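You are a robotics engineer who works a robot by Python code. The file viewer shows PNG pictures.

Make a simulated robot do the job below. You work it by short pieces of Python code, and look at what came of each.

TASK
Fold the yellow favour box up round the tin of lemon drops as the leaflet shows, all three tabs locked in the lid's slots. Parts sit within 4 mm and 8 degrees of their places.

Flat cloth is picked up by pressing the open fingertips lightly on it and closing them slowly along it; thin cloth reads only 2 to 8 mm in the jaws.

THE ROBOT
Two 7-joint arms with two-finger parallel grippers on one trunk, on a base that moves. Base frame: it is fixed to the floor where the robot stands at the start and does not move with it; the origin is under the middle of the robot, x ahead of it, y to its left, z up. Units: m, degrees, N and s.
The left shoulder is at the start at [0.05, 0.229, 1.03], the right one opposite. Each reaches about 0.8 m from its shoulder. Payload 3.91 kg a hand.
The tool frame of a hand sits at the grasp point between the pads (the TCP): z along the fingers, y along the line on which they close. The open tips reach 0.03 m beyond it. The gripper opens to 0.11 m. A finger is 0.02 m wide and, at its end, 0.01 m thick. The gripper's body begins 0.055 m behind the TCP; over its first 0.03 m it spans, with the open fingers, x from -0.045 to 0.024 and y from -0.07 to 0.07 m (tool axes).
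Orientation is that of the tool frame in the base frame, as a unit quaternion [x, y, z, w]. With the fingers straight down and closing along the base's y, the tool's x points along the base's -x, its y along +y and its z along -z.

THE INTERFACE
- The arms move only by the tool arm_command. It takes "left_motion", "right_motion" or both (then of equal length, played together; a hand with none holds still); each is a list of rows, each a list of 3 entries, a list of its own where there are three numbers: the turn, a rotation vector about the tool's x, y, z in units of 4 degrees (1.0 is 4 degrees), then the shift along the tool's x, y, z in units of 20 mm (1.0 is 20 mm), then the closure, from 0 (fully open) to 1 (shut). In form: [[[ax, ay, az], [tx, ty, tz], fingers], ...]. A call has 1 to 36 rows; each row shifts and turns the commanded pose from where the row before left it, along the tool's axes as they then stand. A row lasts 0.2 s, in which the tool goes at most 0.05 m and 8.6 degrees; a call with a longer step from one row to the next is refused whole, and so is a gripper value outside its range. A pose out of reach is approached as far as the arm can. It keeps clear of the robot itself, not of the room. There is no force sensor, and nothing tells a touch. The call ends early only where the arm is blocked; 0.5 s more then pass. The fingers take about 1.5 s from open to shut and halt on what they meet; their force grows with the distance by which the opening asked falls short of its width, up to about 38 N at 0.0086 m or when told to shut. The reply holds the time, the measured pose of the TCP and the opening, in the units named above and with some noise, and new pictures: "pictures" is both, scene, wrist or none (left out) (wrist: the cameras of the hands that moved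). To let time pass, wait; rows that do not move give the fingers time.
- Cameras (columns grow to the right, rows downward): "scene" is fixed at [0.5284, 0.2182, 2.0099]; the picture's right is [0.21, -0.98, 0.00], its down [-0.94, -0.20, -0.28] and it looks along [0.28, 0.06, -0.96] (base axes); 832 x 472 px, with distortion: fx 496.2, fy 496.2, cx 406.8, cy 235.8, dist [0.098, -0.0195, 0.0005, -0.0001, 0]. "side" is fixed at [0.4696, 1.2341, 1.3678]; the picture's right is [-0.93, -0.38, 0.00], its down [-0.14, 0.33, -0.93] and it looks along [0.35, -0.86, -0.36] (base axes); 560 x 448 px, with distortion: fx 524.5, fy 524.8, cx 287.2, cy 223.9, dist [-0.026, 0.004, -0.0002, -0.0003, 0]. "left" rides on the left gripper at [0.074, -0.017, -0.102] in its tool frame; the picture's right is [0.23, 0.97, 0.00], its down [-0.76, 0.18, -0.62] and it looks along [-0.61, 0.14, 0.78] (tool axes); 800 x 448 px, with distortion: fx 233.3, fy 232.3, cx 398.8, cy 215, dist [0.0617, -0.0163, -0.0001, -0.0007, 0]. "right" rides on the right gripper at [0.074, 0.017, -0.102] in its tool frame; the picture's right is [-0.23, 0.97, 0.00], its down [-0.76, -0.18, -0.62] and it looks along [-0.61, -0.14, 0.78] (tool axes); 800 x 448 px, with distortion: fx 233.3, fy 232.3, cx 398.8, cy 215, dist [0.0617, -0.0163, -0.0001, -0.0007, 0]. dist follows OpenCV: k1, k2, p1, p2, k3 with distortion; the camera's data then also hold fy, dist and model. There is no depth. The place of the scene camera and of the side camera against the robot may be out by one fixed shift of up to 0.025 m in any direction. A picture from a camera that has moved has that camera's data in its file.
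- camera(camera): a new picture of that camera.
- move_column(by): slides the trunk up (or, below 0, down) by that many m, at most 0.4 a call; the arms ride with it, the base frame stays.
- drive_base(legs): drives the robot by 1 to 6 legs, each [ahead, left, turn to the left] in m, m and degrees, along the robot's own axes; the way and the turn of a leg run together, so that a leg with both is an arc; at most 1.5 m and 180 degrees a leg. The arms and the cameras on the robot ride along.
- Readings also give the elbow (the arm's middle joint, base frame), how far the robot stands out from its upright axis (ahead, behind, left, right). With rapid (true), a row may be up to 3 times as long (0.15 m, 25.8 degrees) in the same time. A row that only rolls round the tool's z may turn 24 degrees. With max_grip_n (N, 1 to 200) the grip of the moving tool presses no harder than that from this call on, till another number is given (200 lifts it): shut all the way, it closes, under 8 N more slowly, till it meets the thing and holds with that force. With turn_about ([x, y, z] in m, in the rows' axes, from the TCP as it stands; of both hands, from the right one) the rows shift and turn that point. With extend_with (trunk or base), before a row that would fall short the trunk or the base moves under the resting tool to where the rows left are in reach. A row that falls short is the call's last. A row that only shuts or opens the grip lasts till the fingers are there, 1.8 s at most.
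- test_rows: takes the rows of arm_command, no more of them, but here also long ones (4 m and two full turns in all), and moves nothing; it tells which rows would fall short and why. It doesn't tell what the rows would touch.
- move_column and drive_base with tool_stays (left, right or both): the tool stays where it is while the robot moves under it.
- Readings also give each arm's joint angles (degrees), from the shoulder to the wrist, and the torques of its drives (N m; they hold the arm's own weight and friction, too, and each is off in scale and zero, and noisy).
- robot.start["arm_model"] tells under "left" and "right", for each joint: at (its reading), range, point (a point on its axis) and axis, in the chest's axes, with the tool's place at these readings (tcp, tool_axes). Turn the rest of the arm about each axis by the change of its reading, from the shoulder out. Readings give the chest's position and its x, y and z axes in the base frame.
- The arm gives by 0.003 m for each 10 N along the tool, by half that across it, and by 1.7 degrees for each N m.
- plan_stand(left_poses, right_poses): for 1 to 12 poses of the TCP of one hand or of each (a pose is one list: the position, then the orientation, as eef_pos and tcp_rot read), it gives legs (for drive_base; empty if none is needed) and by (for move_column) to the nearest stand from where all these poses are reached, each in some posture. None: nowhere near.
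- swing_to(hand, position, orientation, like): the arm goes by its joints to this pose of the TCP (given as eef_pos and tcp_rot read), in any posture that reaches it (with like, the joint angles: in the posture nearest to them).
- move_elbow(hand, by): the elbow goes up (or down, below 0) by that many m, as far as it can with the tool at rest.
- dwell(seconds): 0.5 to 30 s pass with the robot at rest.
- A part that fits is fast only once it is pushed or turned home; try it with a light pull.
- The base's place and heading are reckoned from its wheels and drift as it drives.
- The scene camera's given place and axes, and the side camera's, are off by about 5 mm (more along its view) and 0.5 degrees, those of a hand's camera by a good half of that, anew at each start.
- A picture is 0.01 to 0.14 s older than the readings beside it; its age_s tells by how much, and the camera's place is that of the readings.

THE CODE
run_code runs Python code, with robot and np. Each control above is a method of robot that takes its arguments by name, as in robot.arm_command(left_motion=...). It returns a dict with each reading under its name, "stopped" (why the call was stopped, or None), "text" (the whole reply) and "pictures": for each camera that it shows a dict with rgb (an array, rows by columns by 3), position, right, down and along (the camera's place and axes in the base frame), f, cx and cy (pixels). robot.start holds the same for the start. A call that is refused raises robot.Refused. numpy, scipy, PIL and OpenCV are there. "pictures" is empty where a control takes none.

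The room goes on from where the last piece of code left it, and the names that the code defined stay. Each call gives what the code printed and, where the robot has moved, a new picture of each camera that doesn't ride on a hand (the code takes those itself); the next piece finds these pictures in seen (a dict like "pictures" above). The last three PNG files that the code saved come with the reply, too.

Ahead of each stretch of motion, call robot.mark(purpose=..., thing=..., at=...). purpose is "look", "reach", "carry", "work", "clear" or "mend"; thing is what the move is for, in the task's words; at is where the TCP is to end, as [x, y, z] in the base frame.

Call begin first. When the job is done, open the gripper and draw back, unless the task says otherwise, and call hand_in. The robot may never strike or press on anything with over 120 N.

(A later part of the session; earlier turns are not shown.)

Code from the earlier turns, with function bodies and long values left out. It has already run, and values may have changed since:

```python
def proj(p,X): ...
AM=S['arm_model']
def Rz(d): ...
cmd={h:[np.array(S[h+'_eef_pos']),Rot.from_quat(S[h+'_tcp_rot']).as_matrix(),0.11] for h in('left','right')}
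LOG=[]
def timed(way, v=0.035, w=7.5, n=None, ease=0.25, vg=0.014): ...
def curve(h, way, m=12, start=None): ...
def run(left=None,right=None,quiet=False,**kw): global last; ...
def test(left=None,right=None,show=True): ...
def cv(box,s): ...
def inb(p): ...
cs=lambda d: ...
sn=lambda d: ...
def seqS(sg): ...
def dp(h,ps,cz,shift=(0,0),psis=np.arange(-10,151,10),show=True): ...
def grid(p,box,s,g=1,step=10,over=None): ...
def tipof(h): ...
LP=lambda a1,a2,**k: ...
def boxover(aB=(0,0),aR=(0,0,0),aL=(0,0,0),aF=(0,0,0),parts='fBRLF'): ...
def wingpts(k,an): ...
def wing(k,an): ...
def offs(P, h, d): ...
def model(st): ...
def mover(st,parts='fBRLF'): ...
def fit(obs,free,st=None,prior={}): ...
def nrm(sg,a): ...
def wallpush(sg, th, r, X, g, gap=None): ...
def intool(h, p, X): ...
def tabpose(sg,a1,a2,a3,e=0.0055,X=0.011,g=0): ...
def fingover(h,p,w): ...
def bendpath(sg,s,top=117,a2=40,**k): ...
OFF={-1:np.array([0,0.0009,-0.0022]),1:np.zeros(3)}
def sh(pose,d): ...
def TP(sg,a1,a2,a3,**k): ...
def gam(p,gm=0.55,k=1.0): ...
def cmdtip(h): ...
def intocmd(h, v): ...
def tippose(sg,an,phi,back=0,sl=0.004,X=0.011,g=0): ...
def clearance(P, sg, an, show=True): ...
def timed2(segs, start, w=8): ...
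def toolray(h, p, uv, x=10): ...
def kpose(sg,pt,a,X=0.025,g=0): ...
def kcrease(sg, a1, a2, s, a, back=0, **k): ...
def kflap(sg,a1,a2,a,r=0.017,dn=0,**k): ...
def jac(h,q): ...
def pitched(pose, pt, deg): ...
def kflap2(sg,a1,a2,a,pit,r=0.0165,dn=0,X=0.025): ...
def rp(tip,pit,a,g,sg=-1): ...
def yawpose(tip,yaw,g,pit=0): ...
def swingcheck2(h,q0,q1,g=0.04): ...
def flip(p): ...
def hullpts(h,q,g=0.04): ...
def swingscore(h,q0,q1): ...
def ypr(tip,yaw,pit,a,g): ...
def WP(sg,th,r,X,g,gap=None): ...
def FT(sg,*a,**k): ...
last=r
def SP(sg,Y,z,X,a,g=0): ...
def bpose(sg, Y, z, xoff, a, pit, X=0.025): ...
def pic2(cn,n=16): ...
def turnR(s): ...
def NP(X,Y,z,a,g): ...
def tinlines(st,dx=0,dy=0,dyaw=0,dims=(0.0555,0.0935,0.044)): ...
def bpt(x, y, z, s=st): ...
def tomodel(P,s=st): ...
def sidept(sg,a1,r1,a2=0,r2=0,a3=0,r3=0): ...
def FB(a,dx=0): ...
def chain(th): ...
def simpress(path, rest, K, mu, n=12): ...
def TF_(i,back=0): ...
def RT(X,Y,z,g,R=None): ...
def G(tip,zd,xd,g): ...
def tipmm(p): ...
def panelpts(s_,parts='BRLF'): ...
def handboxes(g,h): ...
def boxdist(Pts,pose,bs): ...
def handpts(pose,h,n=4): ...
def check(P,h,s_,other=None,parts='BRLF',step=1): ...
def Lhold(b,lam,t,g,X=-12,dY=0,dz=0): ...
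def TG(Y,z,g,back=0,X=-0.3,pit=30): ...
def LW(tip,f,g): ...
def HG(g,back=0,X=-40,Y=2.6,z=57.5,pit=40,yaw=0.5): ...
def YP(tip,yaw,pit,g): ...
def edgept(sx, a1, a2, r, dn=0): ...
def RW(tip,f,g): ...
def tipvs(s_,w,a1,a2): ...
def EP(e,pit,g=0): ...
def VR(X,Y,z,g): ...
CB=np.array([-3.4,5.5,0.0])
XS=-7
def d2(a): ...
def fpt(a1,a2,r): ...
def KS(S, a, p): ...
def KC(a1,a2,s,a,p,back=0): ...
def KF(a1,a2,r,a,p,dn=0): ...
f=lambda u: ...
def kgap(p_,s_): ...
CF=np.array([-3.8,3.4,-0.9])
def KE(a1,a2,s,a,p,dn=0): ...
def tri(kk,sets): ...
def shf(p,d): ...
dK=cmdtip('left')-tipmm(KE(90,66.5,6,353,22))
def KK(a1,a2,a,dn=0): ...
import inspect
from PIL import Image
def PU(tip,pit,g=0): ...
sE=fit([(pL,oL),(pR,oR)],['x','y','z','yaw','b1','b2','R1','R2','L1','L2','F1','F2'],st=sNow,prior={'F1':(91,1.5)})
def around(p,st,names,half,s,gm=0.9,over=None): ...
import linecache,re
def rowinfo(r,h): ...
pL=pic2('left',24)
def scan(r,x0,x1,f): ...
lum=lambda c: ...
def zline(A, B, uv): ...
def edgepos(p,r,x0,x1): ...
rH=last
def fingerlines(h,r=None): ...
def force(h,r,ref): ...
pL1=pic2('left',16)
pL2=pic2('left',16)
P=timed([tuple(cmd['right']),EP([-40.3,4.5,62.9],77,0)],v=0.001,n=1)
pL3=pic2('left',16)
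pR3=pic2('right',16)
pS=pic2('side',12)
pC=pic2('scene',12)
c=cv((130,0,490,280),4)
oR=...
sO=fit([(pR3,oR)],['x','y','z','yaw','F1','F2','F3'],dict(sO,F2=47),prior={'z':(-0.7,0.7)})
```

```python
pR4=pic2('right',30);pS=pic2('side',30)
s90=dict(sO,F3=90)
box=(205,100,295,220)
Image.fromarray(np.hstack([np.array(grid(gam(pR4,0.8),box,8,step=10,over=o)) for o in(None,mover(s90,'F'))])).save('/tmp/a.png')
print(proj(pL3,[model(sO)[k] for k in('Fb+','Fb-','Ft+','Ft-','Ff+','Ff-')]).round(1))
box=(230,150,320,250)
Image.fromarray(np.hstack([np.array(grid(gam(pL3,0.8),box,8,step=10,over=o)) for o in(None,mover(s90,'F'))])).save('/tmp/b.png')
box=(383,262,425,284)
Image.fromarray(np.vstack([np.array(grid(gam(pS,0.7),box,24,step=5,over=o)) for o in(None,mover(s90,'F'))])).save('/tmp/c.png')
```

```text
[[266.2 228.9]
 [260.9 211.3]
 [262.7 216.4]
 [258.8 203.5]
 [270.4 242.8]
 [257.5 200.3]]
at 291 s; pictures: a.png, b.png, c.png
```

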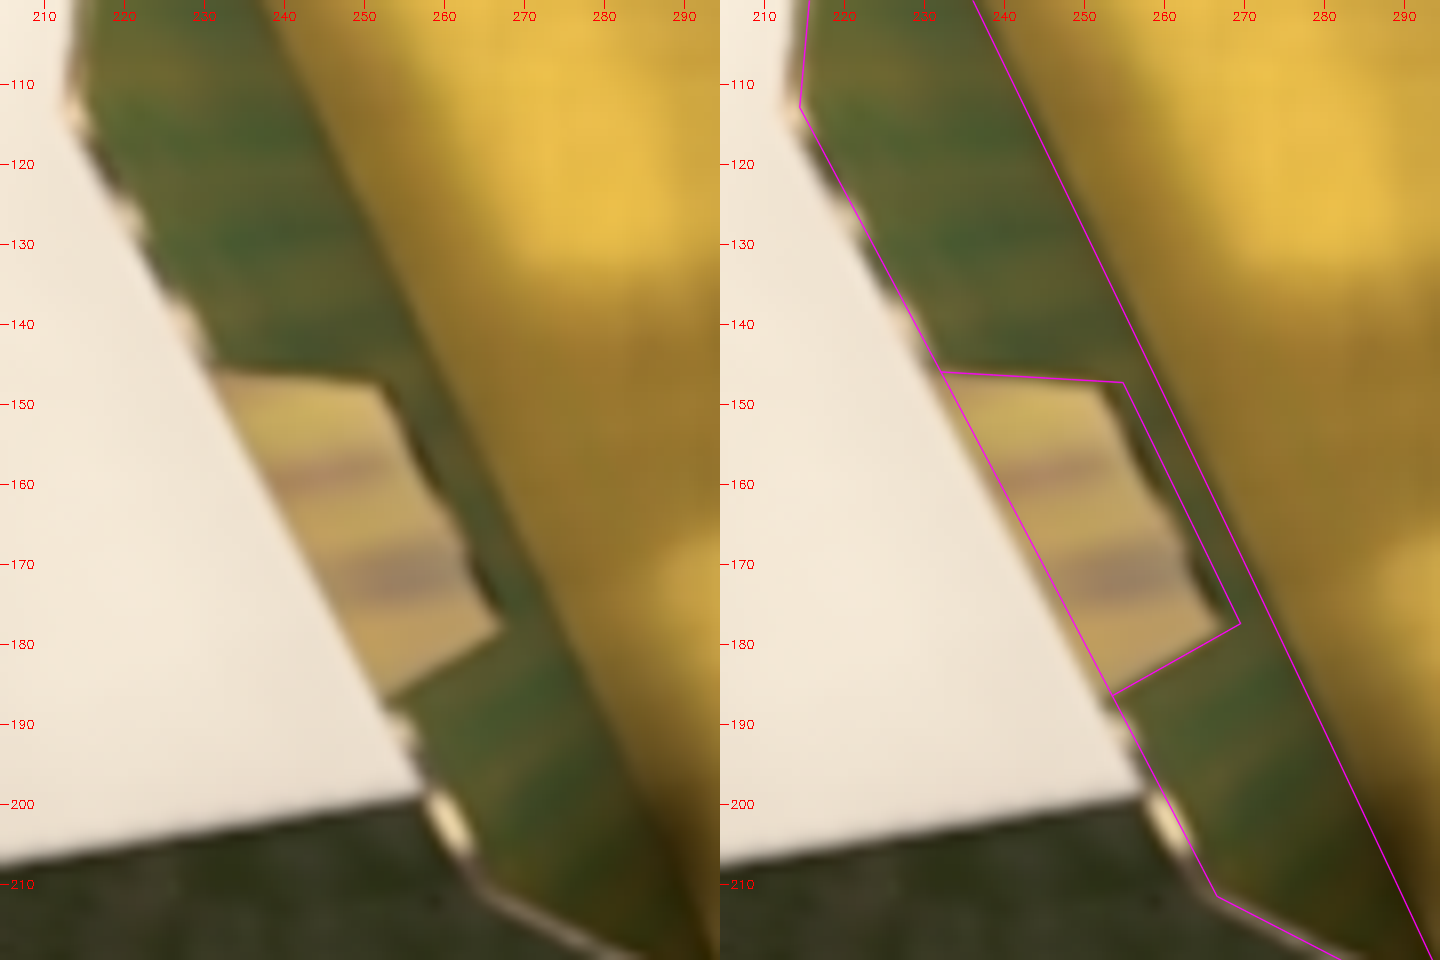

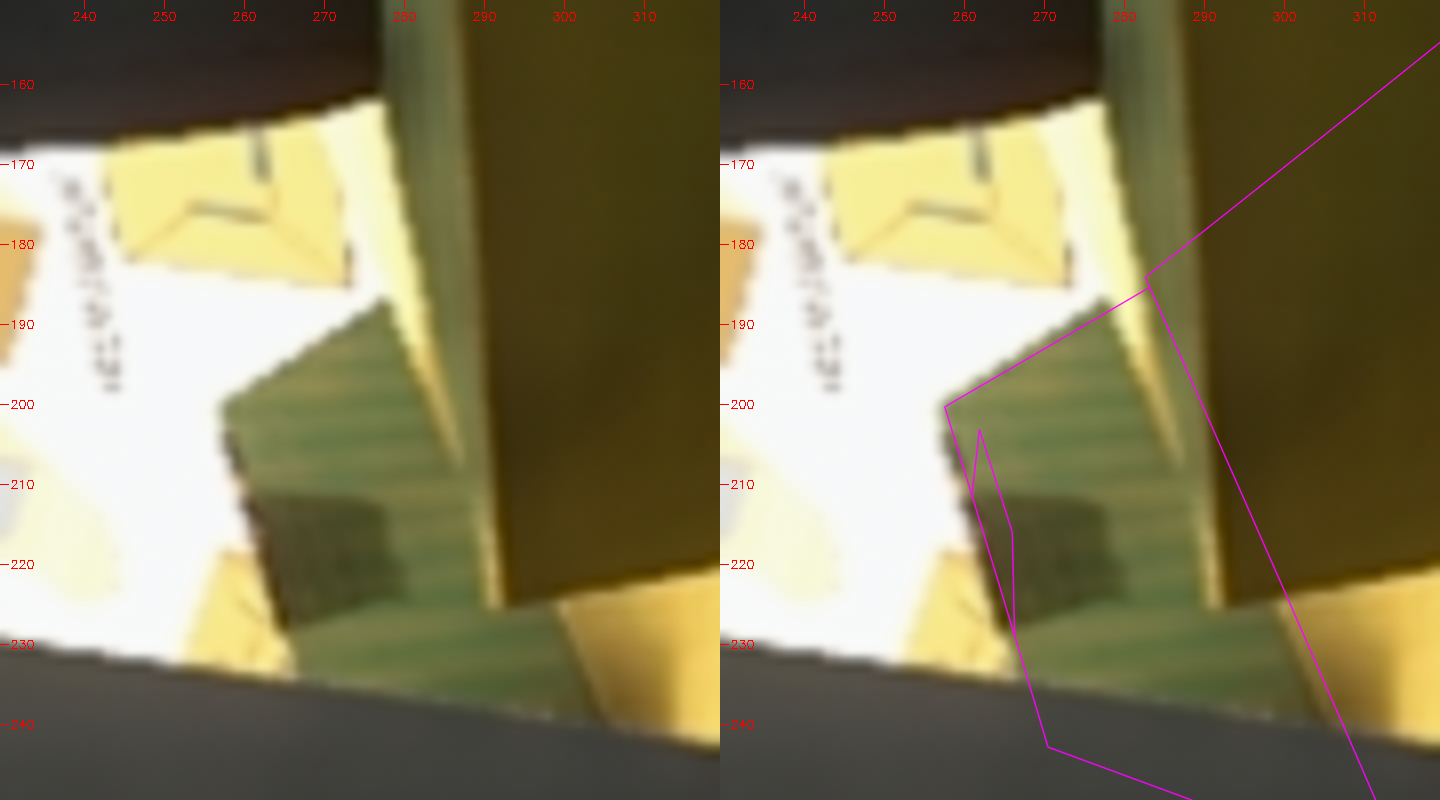

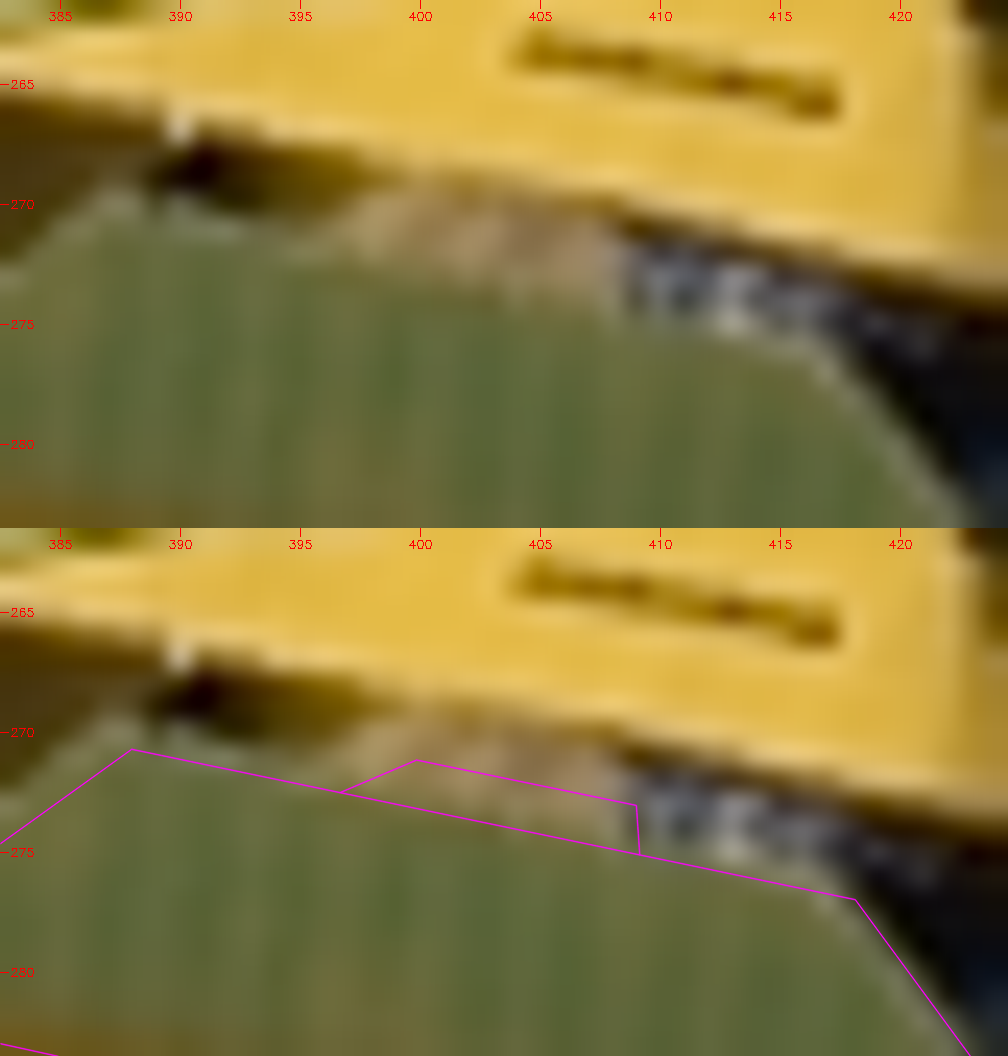

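```python
pL4=pic2('left',40)
box=(250,194,276,236)
def tabl(s_):
    D=model(s_);return [[D[k] for k in('Fb+','Ft+','Ft-','Fb-')],[D['Ff+'],D['Ff-']]]
Image.fromarray(np.hstack([np.array(grid(gam(pL4,0.7),box,14,step=5,over=o)) for o in(None,tabl(dict(sO,F3=79)),tabl(dict(sO,F3=84)),tabl(dict(sO,F3=89)))])).save('/tmp/a.png')
grid(gam(pL4,0.6),box,26,step=5).save('/tmp/b.png')
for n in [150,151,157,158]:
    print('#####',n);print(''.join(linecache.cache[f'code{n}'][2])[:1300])
```

```text
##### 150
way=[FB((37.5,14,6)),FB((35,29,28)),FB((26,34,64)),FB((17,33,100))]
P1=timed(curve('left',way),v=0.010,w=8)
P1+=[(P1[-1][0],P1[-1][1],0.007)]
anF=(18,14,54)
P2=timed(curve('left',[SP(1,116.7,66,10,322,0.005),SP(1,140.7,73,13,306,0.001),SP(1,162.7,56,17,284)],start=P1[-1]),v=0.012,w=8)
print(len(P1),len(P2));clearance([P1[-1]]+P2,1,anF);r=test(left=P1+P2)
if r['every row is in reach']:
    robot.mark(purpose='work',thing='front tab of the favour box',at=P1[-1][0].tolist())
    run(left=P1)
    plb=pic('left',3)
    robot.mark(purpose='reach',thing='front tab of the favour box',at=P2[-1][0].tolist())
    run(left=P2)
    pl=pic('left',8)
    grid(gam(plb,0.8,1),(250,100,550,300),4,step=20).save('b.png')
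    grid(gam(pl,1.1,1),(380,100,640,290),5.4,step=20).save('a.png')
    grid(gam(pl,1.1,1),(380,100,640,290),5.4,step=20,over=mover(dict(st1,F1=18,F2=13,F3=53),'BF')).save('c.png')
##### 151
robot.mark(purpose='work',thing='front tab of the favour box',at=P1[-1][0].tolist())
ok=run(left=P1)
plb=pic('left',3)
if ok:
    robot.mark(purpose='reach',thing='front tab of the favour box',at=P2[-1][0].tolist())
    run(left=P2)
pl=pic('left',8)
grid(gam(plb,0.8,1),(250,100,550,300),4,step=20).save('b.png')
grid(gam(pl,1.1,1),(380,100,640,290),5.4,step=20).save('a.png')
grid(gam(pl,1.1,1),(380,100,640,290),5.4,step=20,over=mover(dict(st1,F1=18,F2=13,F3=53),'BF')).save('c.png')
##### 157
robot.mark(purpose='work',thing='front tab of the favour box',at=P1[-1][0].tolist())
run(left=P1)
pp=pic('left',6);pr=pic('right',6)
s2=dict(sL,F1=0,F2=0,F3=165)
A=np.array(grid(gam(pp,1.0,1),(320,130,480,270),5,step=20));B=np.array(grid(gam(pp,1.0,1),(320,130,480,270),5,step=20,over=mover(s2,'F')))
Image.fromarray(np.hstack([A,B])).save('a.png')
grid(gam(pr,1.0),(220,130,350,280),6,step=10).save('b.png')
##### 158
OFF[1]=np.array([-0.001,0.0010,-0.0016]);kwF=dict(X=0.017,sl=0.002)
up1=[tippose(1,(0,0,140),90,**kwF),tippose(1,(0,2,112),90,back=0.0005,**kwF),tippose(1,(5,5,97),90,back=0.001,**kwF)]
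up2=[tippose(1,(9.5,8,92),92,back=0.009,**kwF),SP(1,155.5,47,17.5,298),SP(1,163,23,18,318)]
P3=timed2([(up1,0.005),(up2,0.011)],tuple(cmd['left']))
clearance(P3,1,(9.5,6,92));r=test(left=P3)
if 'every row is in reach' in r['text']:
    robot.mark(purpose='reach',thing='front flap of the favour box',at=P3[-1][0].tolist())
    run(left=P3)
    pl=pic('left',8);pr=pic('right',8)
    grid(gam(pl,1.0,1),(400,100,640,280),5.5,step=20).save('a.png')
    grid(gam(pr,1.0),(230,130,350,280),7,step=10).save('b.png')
at 291 s; pictures: a.png, b.png
```

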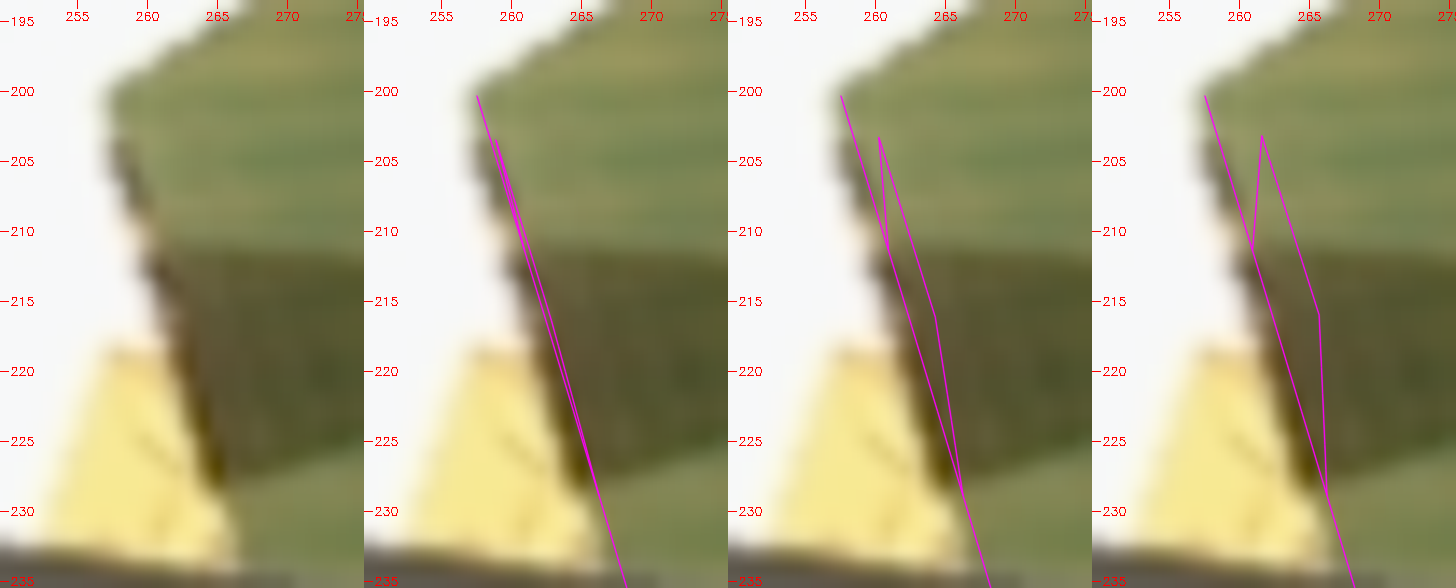

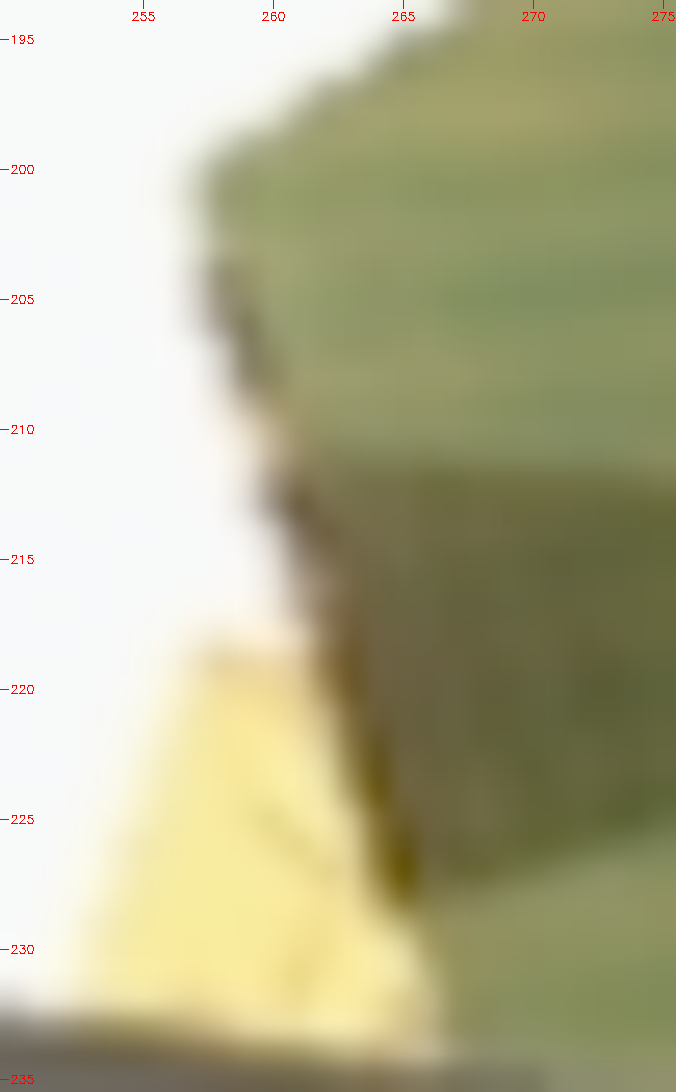

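```python
sO=dict(sO,F3=80,L2=89)
def flapframe(s_):
    D=model(s_);C=inb((D['Ff+']+D['Ff-'])/2)*1000;W=inb((D['Fw+']+D['Fw-'])/2)*1000
    u=(C-W)/np.linalg.norm(C-W);ex=inb(D['Ff-'])-inb(D['Ff+']);ex/=np.linalg.norm(ex);n=np.cross(ex,u)
    return C,ex,u,n
C,ex,u,n=flapframe(sO);print(C.round(1),ex.round(3),u.round(3),n.round(3))
def RP(h,g,q=0,X=25.5,dn=0): 
    zd=-u*cs(q)-ex*sn(q);return G(C+X*ex+dn*n-h*zd/cs(q),zd,ex,g)
def LF(d,low,p,X=1,yw=0):
    zd=ex*cs(p)-u*sn(p);return G(C+X*ex+(10+d)*n+(low+6*cs(p)-2*sn(p)+4)*u,zd,n,0)
print(AM['left']['range'])
for p in(22,26,30,34):
    way=[PU([-92,20,50],31),LF(12,22,p,X=-50),LF(7,7,p),LF(6.5,-6,p),LF(5,-12,p),LF(2.6,-17,p),LF(14,-16,p),LF(15,0,p,X=-40)]
    r=test(left=way,show=False);print(p,r['text'][:150])
    for q in(0,10): check(way,'left',sO,other=[RP(-16,0,q)],parts='BRL')
for q in(0,10):
    print(test(right=[EP([-40,6,80],78),RP(9,0.018,q),RP(-16,0.018,q)],show=False)['text'][:150])
```

```text
[-4.3 90.4 76.7] [1.    0.018 0.   ] [ 0.002 -0.125  0.992] [ 0.018 -0.992 -0.125]
[[-66.0, 170.0], [-23.0, 147.0], [-147.0, 147.0], [2.0, 144.0], [-164.0, 164.0], [-115.0, 115.0], [-172.0, 172.0]]
22 every row is in reach
left 24/100/t67/o100 31/88/t97/o38 22/35/t82/o11 18/30/t70/o11 19/28/t64/o11 22/27/t59/o11 10/26/t59/o12 12/70/t75/o52
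left 24/100/t67/o110 31/88/t97/o52 22/35/t82/o15 18/30/t70/o13 19/28/t64/o12 22/27/t59/o11 10/26/t59/o12 12/70/t75/o54
26 every row is in reach
left 24/100/t67/o100 30/90/t97/o38 22/38/t83/o11 18/32/t70/o10 19/30/t64/o10 22/28/t59/o10 10/27/t59/o11 12/71/t75/o51
left 24/100/t67/o110 30/90/t97/o52 22/38/t83/o14 18/32/t70/o12 19/30/t64/o11 22/28/t59/o10 10/27/t59/o11 12/71/t75/o54
30 every row is in reach
left 24/100/t67/o100 30/92/t98/o38 22/41/t83/o10 18/35/t70/o10 19/32/t64/o10 22/30/t59/o10 10/29/t59/o11 12/72/t75/o51
left 24/100/t67/o110 30/92/t98/o52 22/41/t83/o14 18/35/t70/o12 19/32/t64/o10 22/30/t59/o10 10/29/t59/o11 12/72/t75/o53
34 every row is in reach
left 24/100/t67/o100 30/94/t98/o39 22/44/t83/o8 18/37/t70/o9 19/34/t64/o7 22/31/t59/o6 10/31/t59/o6 12/74/t75/o49
left 24/100/t67/o110 30/94/t98/o52 22/44/t83/o13 18/37/t70/o11 19/34/t64/o10 22/31/t59/o9 10/31/t59/o10 12/74/t75/o52
every row is in reach
right hand would fall short: row 2, 3 (row 2: the arm is stretched; short by 0.018 m and 4.0 degrees; no clear posture reaches the last pose from here
at 291 s; pictures: scene, side
```

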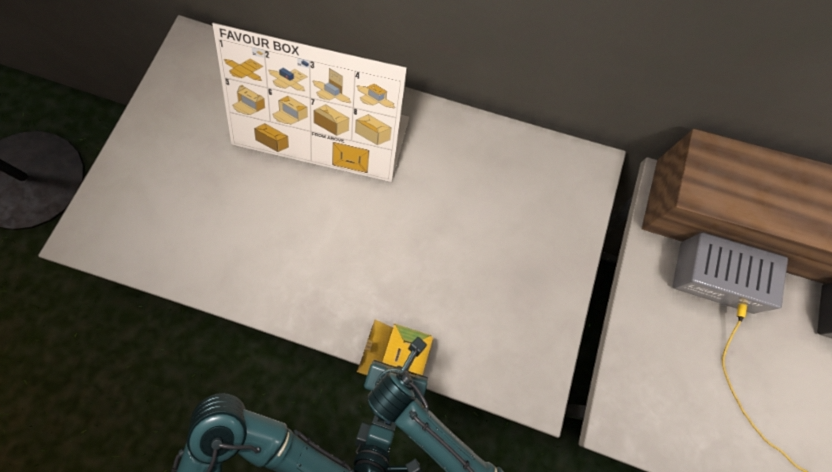

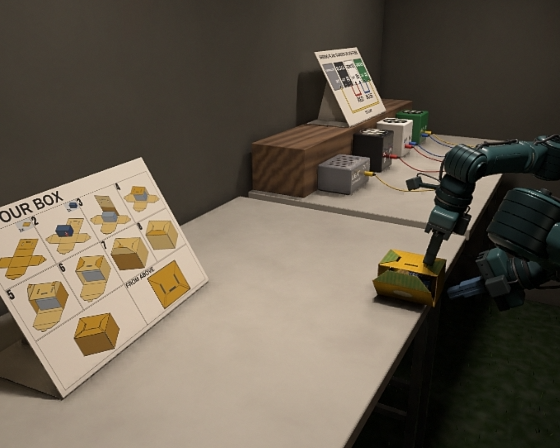

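```python
BC=np.array([-2.8,4.9,-1.0]);BY=1.0
def FP(a1,a2,r,X=0):
    return BC+Rz(BY)@(np.array([X,45.4,0])+66.6*d2(a1)+r*d2(a1+a2))
def RC(a1,a2,r,t,dn=0,X=0,rho=3.0,hy=9.0):
    # right hand shut, fingers down and pointing t degrees outwards; its rounded inner edge on the flap at r
    S=FP(a1,a2,r,X)+Rz(BY)@d2(a1+a2-90)*(0.7+rho+dn)
    zd=Rz(BY)@d2(270+t);yo=Rz(BY)@d2(t)
    return G(S+(hy-rho)*yo+(rho-2)*zd,zd,Rz(BY)@[1,0,0],0)
wc=[RC(49,48,21,5,dn=4),RC(60,52,21,7),RC(72,56,21,9),RC(82,59,21,11),RC(89,62,21,12),RC(90,72,21,12),RC(90,90,21,12)]
print([tipmm(p).round(1).tolist() for p in wc])
way=[EP([-40,6,80],78),RP(9,0.018),RP(-16,0.018),RP(8,0.012)]+wc
print(test(right=way,show=False)['text'][:200])
dp('right',way,1.03)
check(wc,'right',sO,other=[tuple(cmd['left'])],parts='BRL')
```

```text
[[-4.5, 105.1, 70.6], [-4.2, 85.2, 77.3], [-3.9, 66.9, 81.1], [-3.6, 51.7, 81.2], [-3.4, 41.0, 79.3], [-3.4, 37.5, 75.9], [-3.3, 35.4, 69.6]]
every row is in reach
    m 14 (0, 0) psi [110, 100, 100] [115, 16, -103, 82, 104, -82, -117] [105, -2, -94, 49, 108, -91, -130] [105, 11, -96, 61, 112, -85, -131]
    m 14 (0, 1) psi [110, 100, 100] [115, 16, -103, 82, -76, 82, 63] [105, -2, -94, 49, -72, 91, 50] [105, 11, -96, 61, -68, 85, 49]
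right 49/82/t72/o75 31/85/t78/o76 19/87/t82/o77 15/84/t82/o77 13/82/t80/o77 10/79/t76/o75 4/73/t70/o73
at 291 s; pictures: scene, side
```

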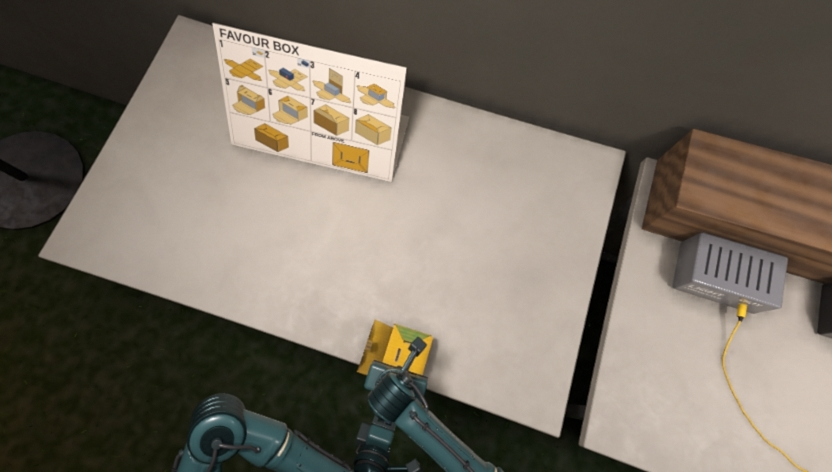

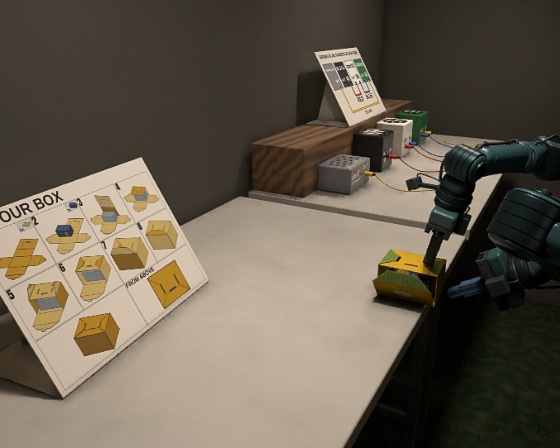

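```python
a0=EP([-40.3,4.5,72],77,0)
PR=timed2([([a0],0.006),([EP([-28,26,92],81,0.004),shf(RP(20,0.016),[-6,-14,0]),RP(8,0.018)],0.018)],tuple(cmd['right']))
print([(tipmm(p).round().astype(int).tolist(),round(p[2]*1000)) for p in PR])
check(PR,'right',sO,other=[tuple(cmd['left'])])
r=test(right=PR)
if 'every row is in reach' in r['text']:
    robot.mark(purpose='mend',thing='front flap of the favour box, to hold it while its tab is creased again',at=[float(v) for v in PR[-1][0]])
    run(right=PR)
    pL5=pic2('left',20);pR5=pic2('right',12)
    Image.fromarray(np.hstack([np.array(grid(gam(p_,0.9),(230,50,300,250),5.5)) for p_ in(pL,pL3,pL5)])).save('/tmp/a.png')
    grid(gam(pR5,0.9),(280,60,620,290),4,step=20,over=mover(sO,'BF')).save('/tmp/b.png')
    for r_ in(105,120,126):
        for p_ in(pL,pL3,pL5): print(r_,edgepos(p_,r_,250,288))
```

```text
[([-31, 5, 68], 0), ([-31, 5, 72], 0), ([-30, 7, 83], 1), ([-23, 19, 93], 3), ([-13, 34, 96], 6), ([-2, 48, 96], 9), ([8, 62, 96], 13), ([17, 78, 96], 16), ([20, 87, 88], 18), ([21, 90, 85], 18)]
right 1/76/t68/o32 5/80/t72/o35 15/89/t83/o46 26/97/t94/o61 30/100/t96/o73 25/102/t97/o84 20/103/t97/o95 20/101/t96/o104 11/92/t88/o103 9/89/t85/o102
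every row is in reach
t 293.5 rows 10 chest [0.0535, 0.3329, 1.0282]
right p [0.6324 0.3186 0.9656] dev mm [-0.2 -0.8  1.2] deg [-0.1  0.2  0.1] grip 0.0172 
   q [101.9, -10.2, -84.7, 30.3, 98.7, -97.2, -139.0] tq [16.74, 1.02, 2.86, 1.08, 0.11, 0.1, 0.02] elb [0.379, 0.143, 1.0933]
105 [80, 93, 166, 214, 217, 158, 92, 64, 77, 154, 220, 235, 236, 235, 235, 235, 236, 235, 236, 236, 236, 236, 235, 224, 217, 209, 212, 218, 219, 216, 213, 214, 212, 155, 82, 48, 47, 47, 47]
105 [85, 100, 179, 226, 228, 168, 101, 73, 86, 165, 230, 243, 243, 243, 243, 243, 242, 242, 241, 240, 240, 240, 239, 229, 175, 132, 113, 109, 114, 112, 107, 108, 110, 82, 48, 35, 35, 35, 35]
105 [87, 92, 129, 132, 110, 67, 40, 32, 42, 95, 140, 151, 151, 150, 150, 151, 155, 156, 158, 162, 166, 172, 177, 182, 185, 159, 144, 148, 156, 157, 156, 157, 132, 74, 40, 39, 41, 41, 41]
120 [92, 91, 86, 90, 143, 203, 217, 179, 110, 64, 58, 116, 221, 236, 235, 235, 235, 235, 235, 229, 210, 210, 209, 206, 212, 215, 207, 203, 210, 216, 213, 207, 209, 209, 174, 98, 50, 47, 48]
120 [92, 91, 89, 90, 117, 145, 150, 135, 103, 78, 70, 124, 230, 243, 243, 243, 242, 242, 241, 241, 241, 240, 234, 202, 139, 100, 100, 101, 98, 100, 101, 100, 101, 100, 77, 41, 34, 36, 36]
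120 [99, 96, 94, 95, 89, 88, 101, 97, 60, 41, 41, 78, 142, 149, 148, 151, 151, 155, 158, 165, 171, 176, 168, 153, 150, 152, 159, 160, 160, 168, 171, 168, 169, 155, 104, 50, 43, 45, 45]
126 [243, 243, 243, 243, 242, 240, 231, 205, 140, 80, 116, 140, 208, 226, 227, 230, 233, 233, 234, 232, 213, 206, 210, 208, 207, 213, 214, 205, 204, 212, 214, 206, 204, 210, 201, 133, 60, 46, 49]
126 [86, 85, 85, 85, 84, 83, 83, 82, 82, 82, 82, 82, 82, 81, 75, 82, 134, 202, 236, 242, 241, 240, 237, 207, 144, 99, 94, 98, 95, 92, 96, 97, 95, 102, 105, 70, 38, 34, 36]
126 [247, 247, 247, 247, 242, 195, 121, 95, 68, 61, 107, 114, 121, 127, 131, 141, 152, 157, 161, 169, 177, 185, 188, 169, 159, 162, 168, 174, 171, 170, 179, 178, 176, 185, 173, 97, 47, 46, 47]
at 293 s; pictures: scene, side, a.png, b.png
```

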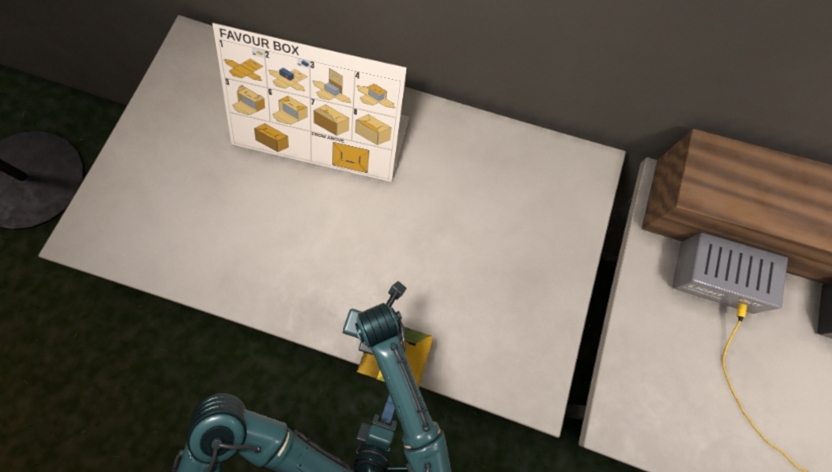

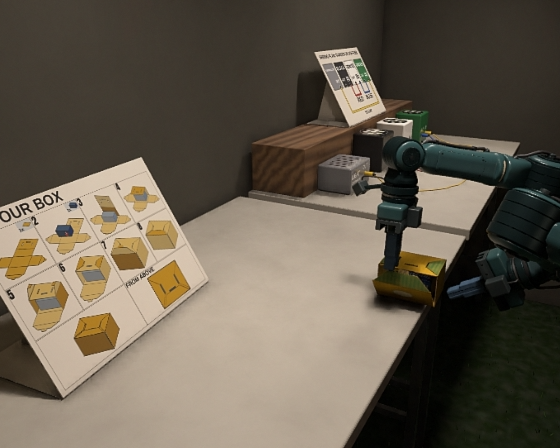

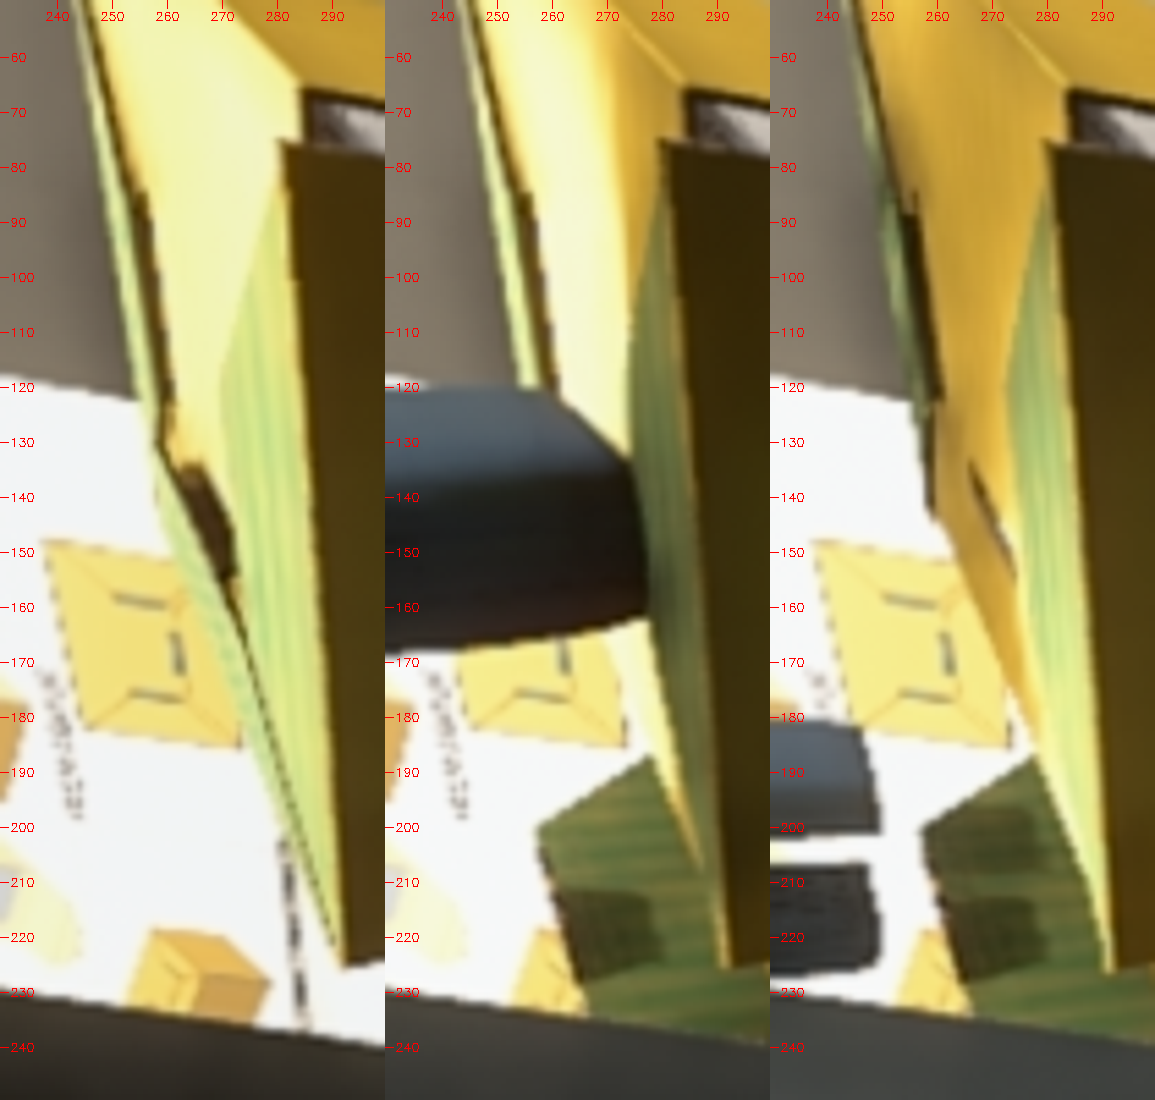

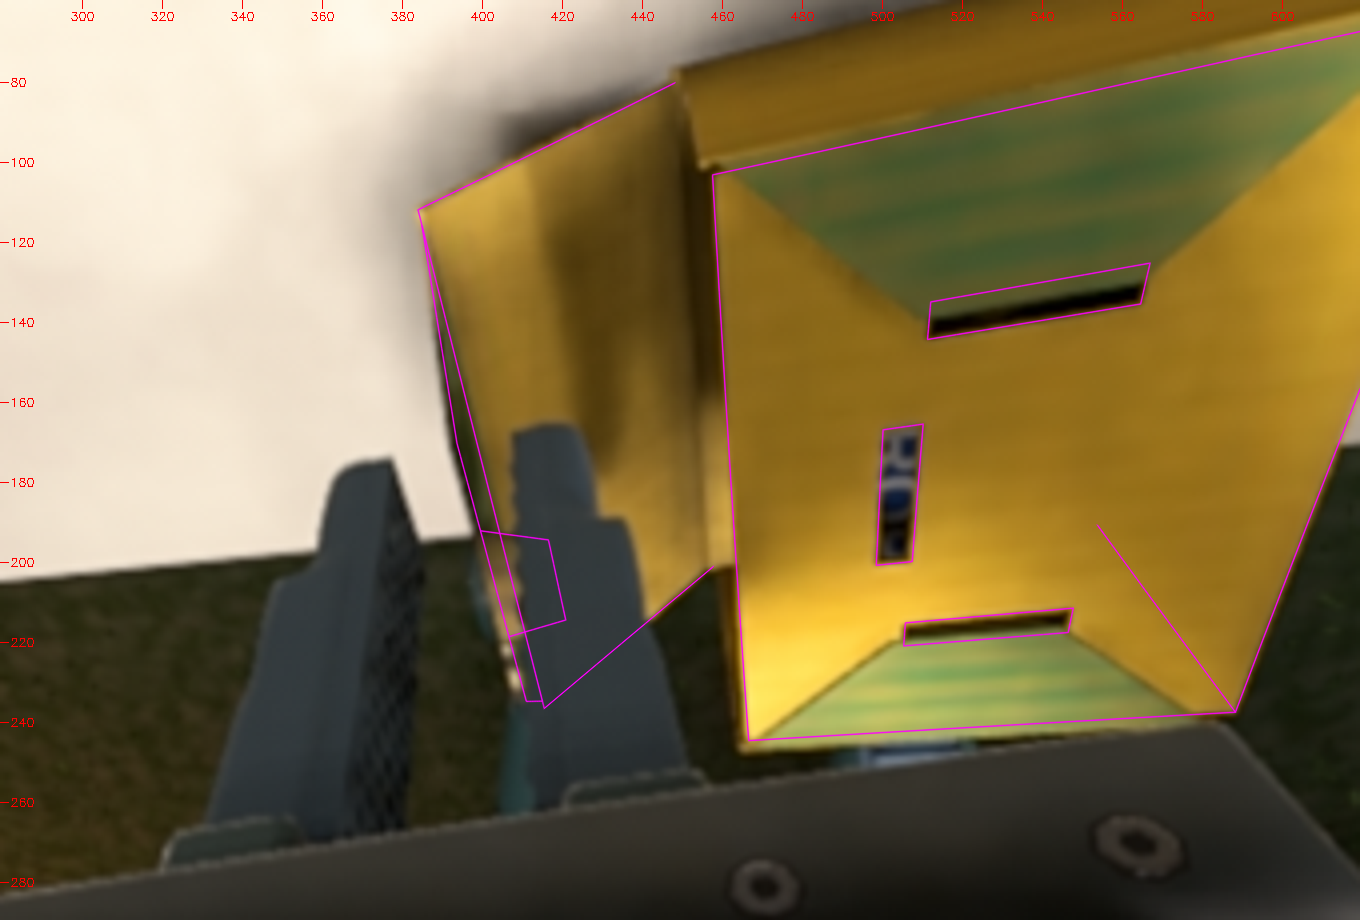

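```python
p=24
PRd=timed([tuple(cmd['right']),RP(-16,0.016,X=26.5)],v=0.008)
PRd+=[RP(-16,0.008,X=26.5),RP(-16,0.002,X=26.5),RP(-16,0,X=26.5)]
PL=timed(curve('left',[PU([-94,18,48],30),LF(18,12,26,X=-76),LF(8,17,p,X=-35),LF(6.5,8,p,X=-2)]),v=0.02)
print([tipmm(q).round().astype(int).tolist() for q in PL],len(PRd))
check(PL,'left',sO,other=PRd)
r=test(left=PL,right=PRd)
if 'every row is in reach' in r['text']:
    robot.mark(purpose='mend',thing='front tab of the favour box, to crease it again',at=[float(v) for v in PL[-1][0]])
    run(left=PL,right=PRd)
    rL0=last
    pL6=pic2('left',16);pR6=pic2('right',12)
    grid(gam(pL6,0.8),(300,60,520,260),5.5,step=20).save('/tmp/a.png')
    grid(gam(pL6,0.8),(300,60,520,260),5.5,step=20,over=mover(sO,'BF')+fingerlines('right')).save('/tmp/b.png')
    grid(gam(pR6,0.8),(320,80,520,280),5,step=20,over=mover(sO,'BF')+fingerlines('left')).save('/tmp/c.png')
```

```text
[[-84, 6, 16], [-90, 10, 29], [-94, 18, 47], [-93, 30, 64], [-89, 43, 79], [-81, 57, 92], [-63, 64, 98], [-43, 68, 100], [-24, 70, 98], [-10, 72, 93], [-6, 72, 91]] 9
left 16/75/t42/o103 22/87/t53/o105 26/101/t66/o108 26/108/t77/o95 29/112/t86/o81 28/110/t94/o67 24/95/t93/o50 23/77/t92/o37 16/59/t90/o31 8/44/t85/o19 7/40/t84/o15
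every row is in reach
t 296.1 rows 11 chest [0.053, 0.3322, 1.0299]
left p [0.5786 0.3065 0.9527] dev mm [ 0.2 -2.1 -1.8] deg [ 0.2  0.  -0.1] grip 0.0001 
   q [118.2, 13.3, -118.2, 113.2, -138.2, 80.8, 19.0] tq [11.06, 2.07, 5.3, -2.07, -0.87, 0.45, 0.09] elb [0.4066, 0.5789, 1.1652]
right p [0.6337 0.3229 0.9434] dev mm [-0.2  0.5  2.8] deg [-0.2  0.1  0.1] grip 0.0002 
   q [99.3, -9.6, -85.0, 32.5, 97.3, -94.9, -137.8] tq [16.36, 0.75, 2.9, 1.05, 0.13, -0.06, 0.02] elb [0.3851, 0.1391, 1.0816]
at 296 s; pictures: scene, side, a.png, b.png, c.png
```

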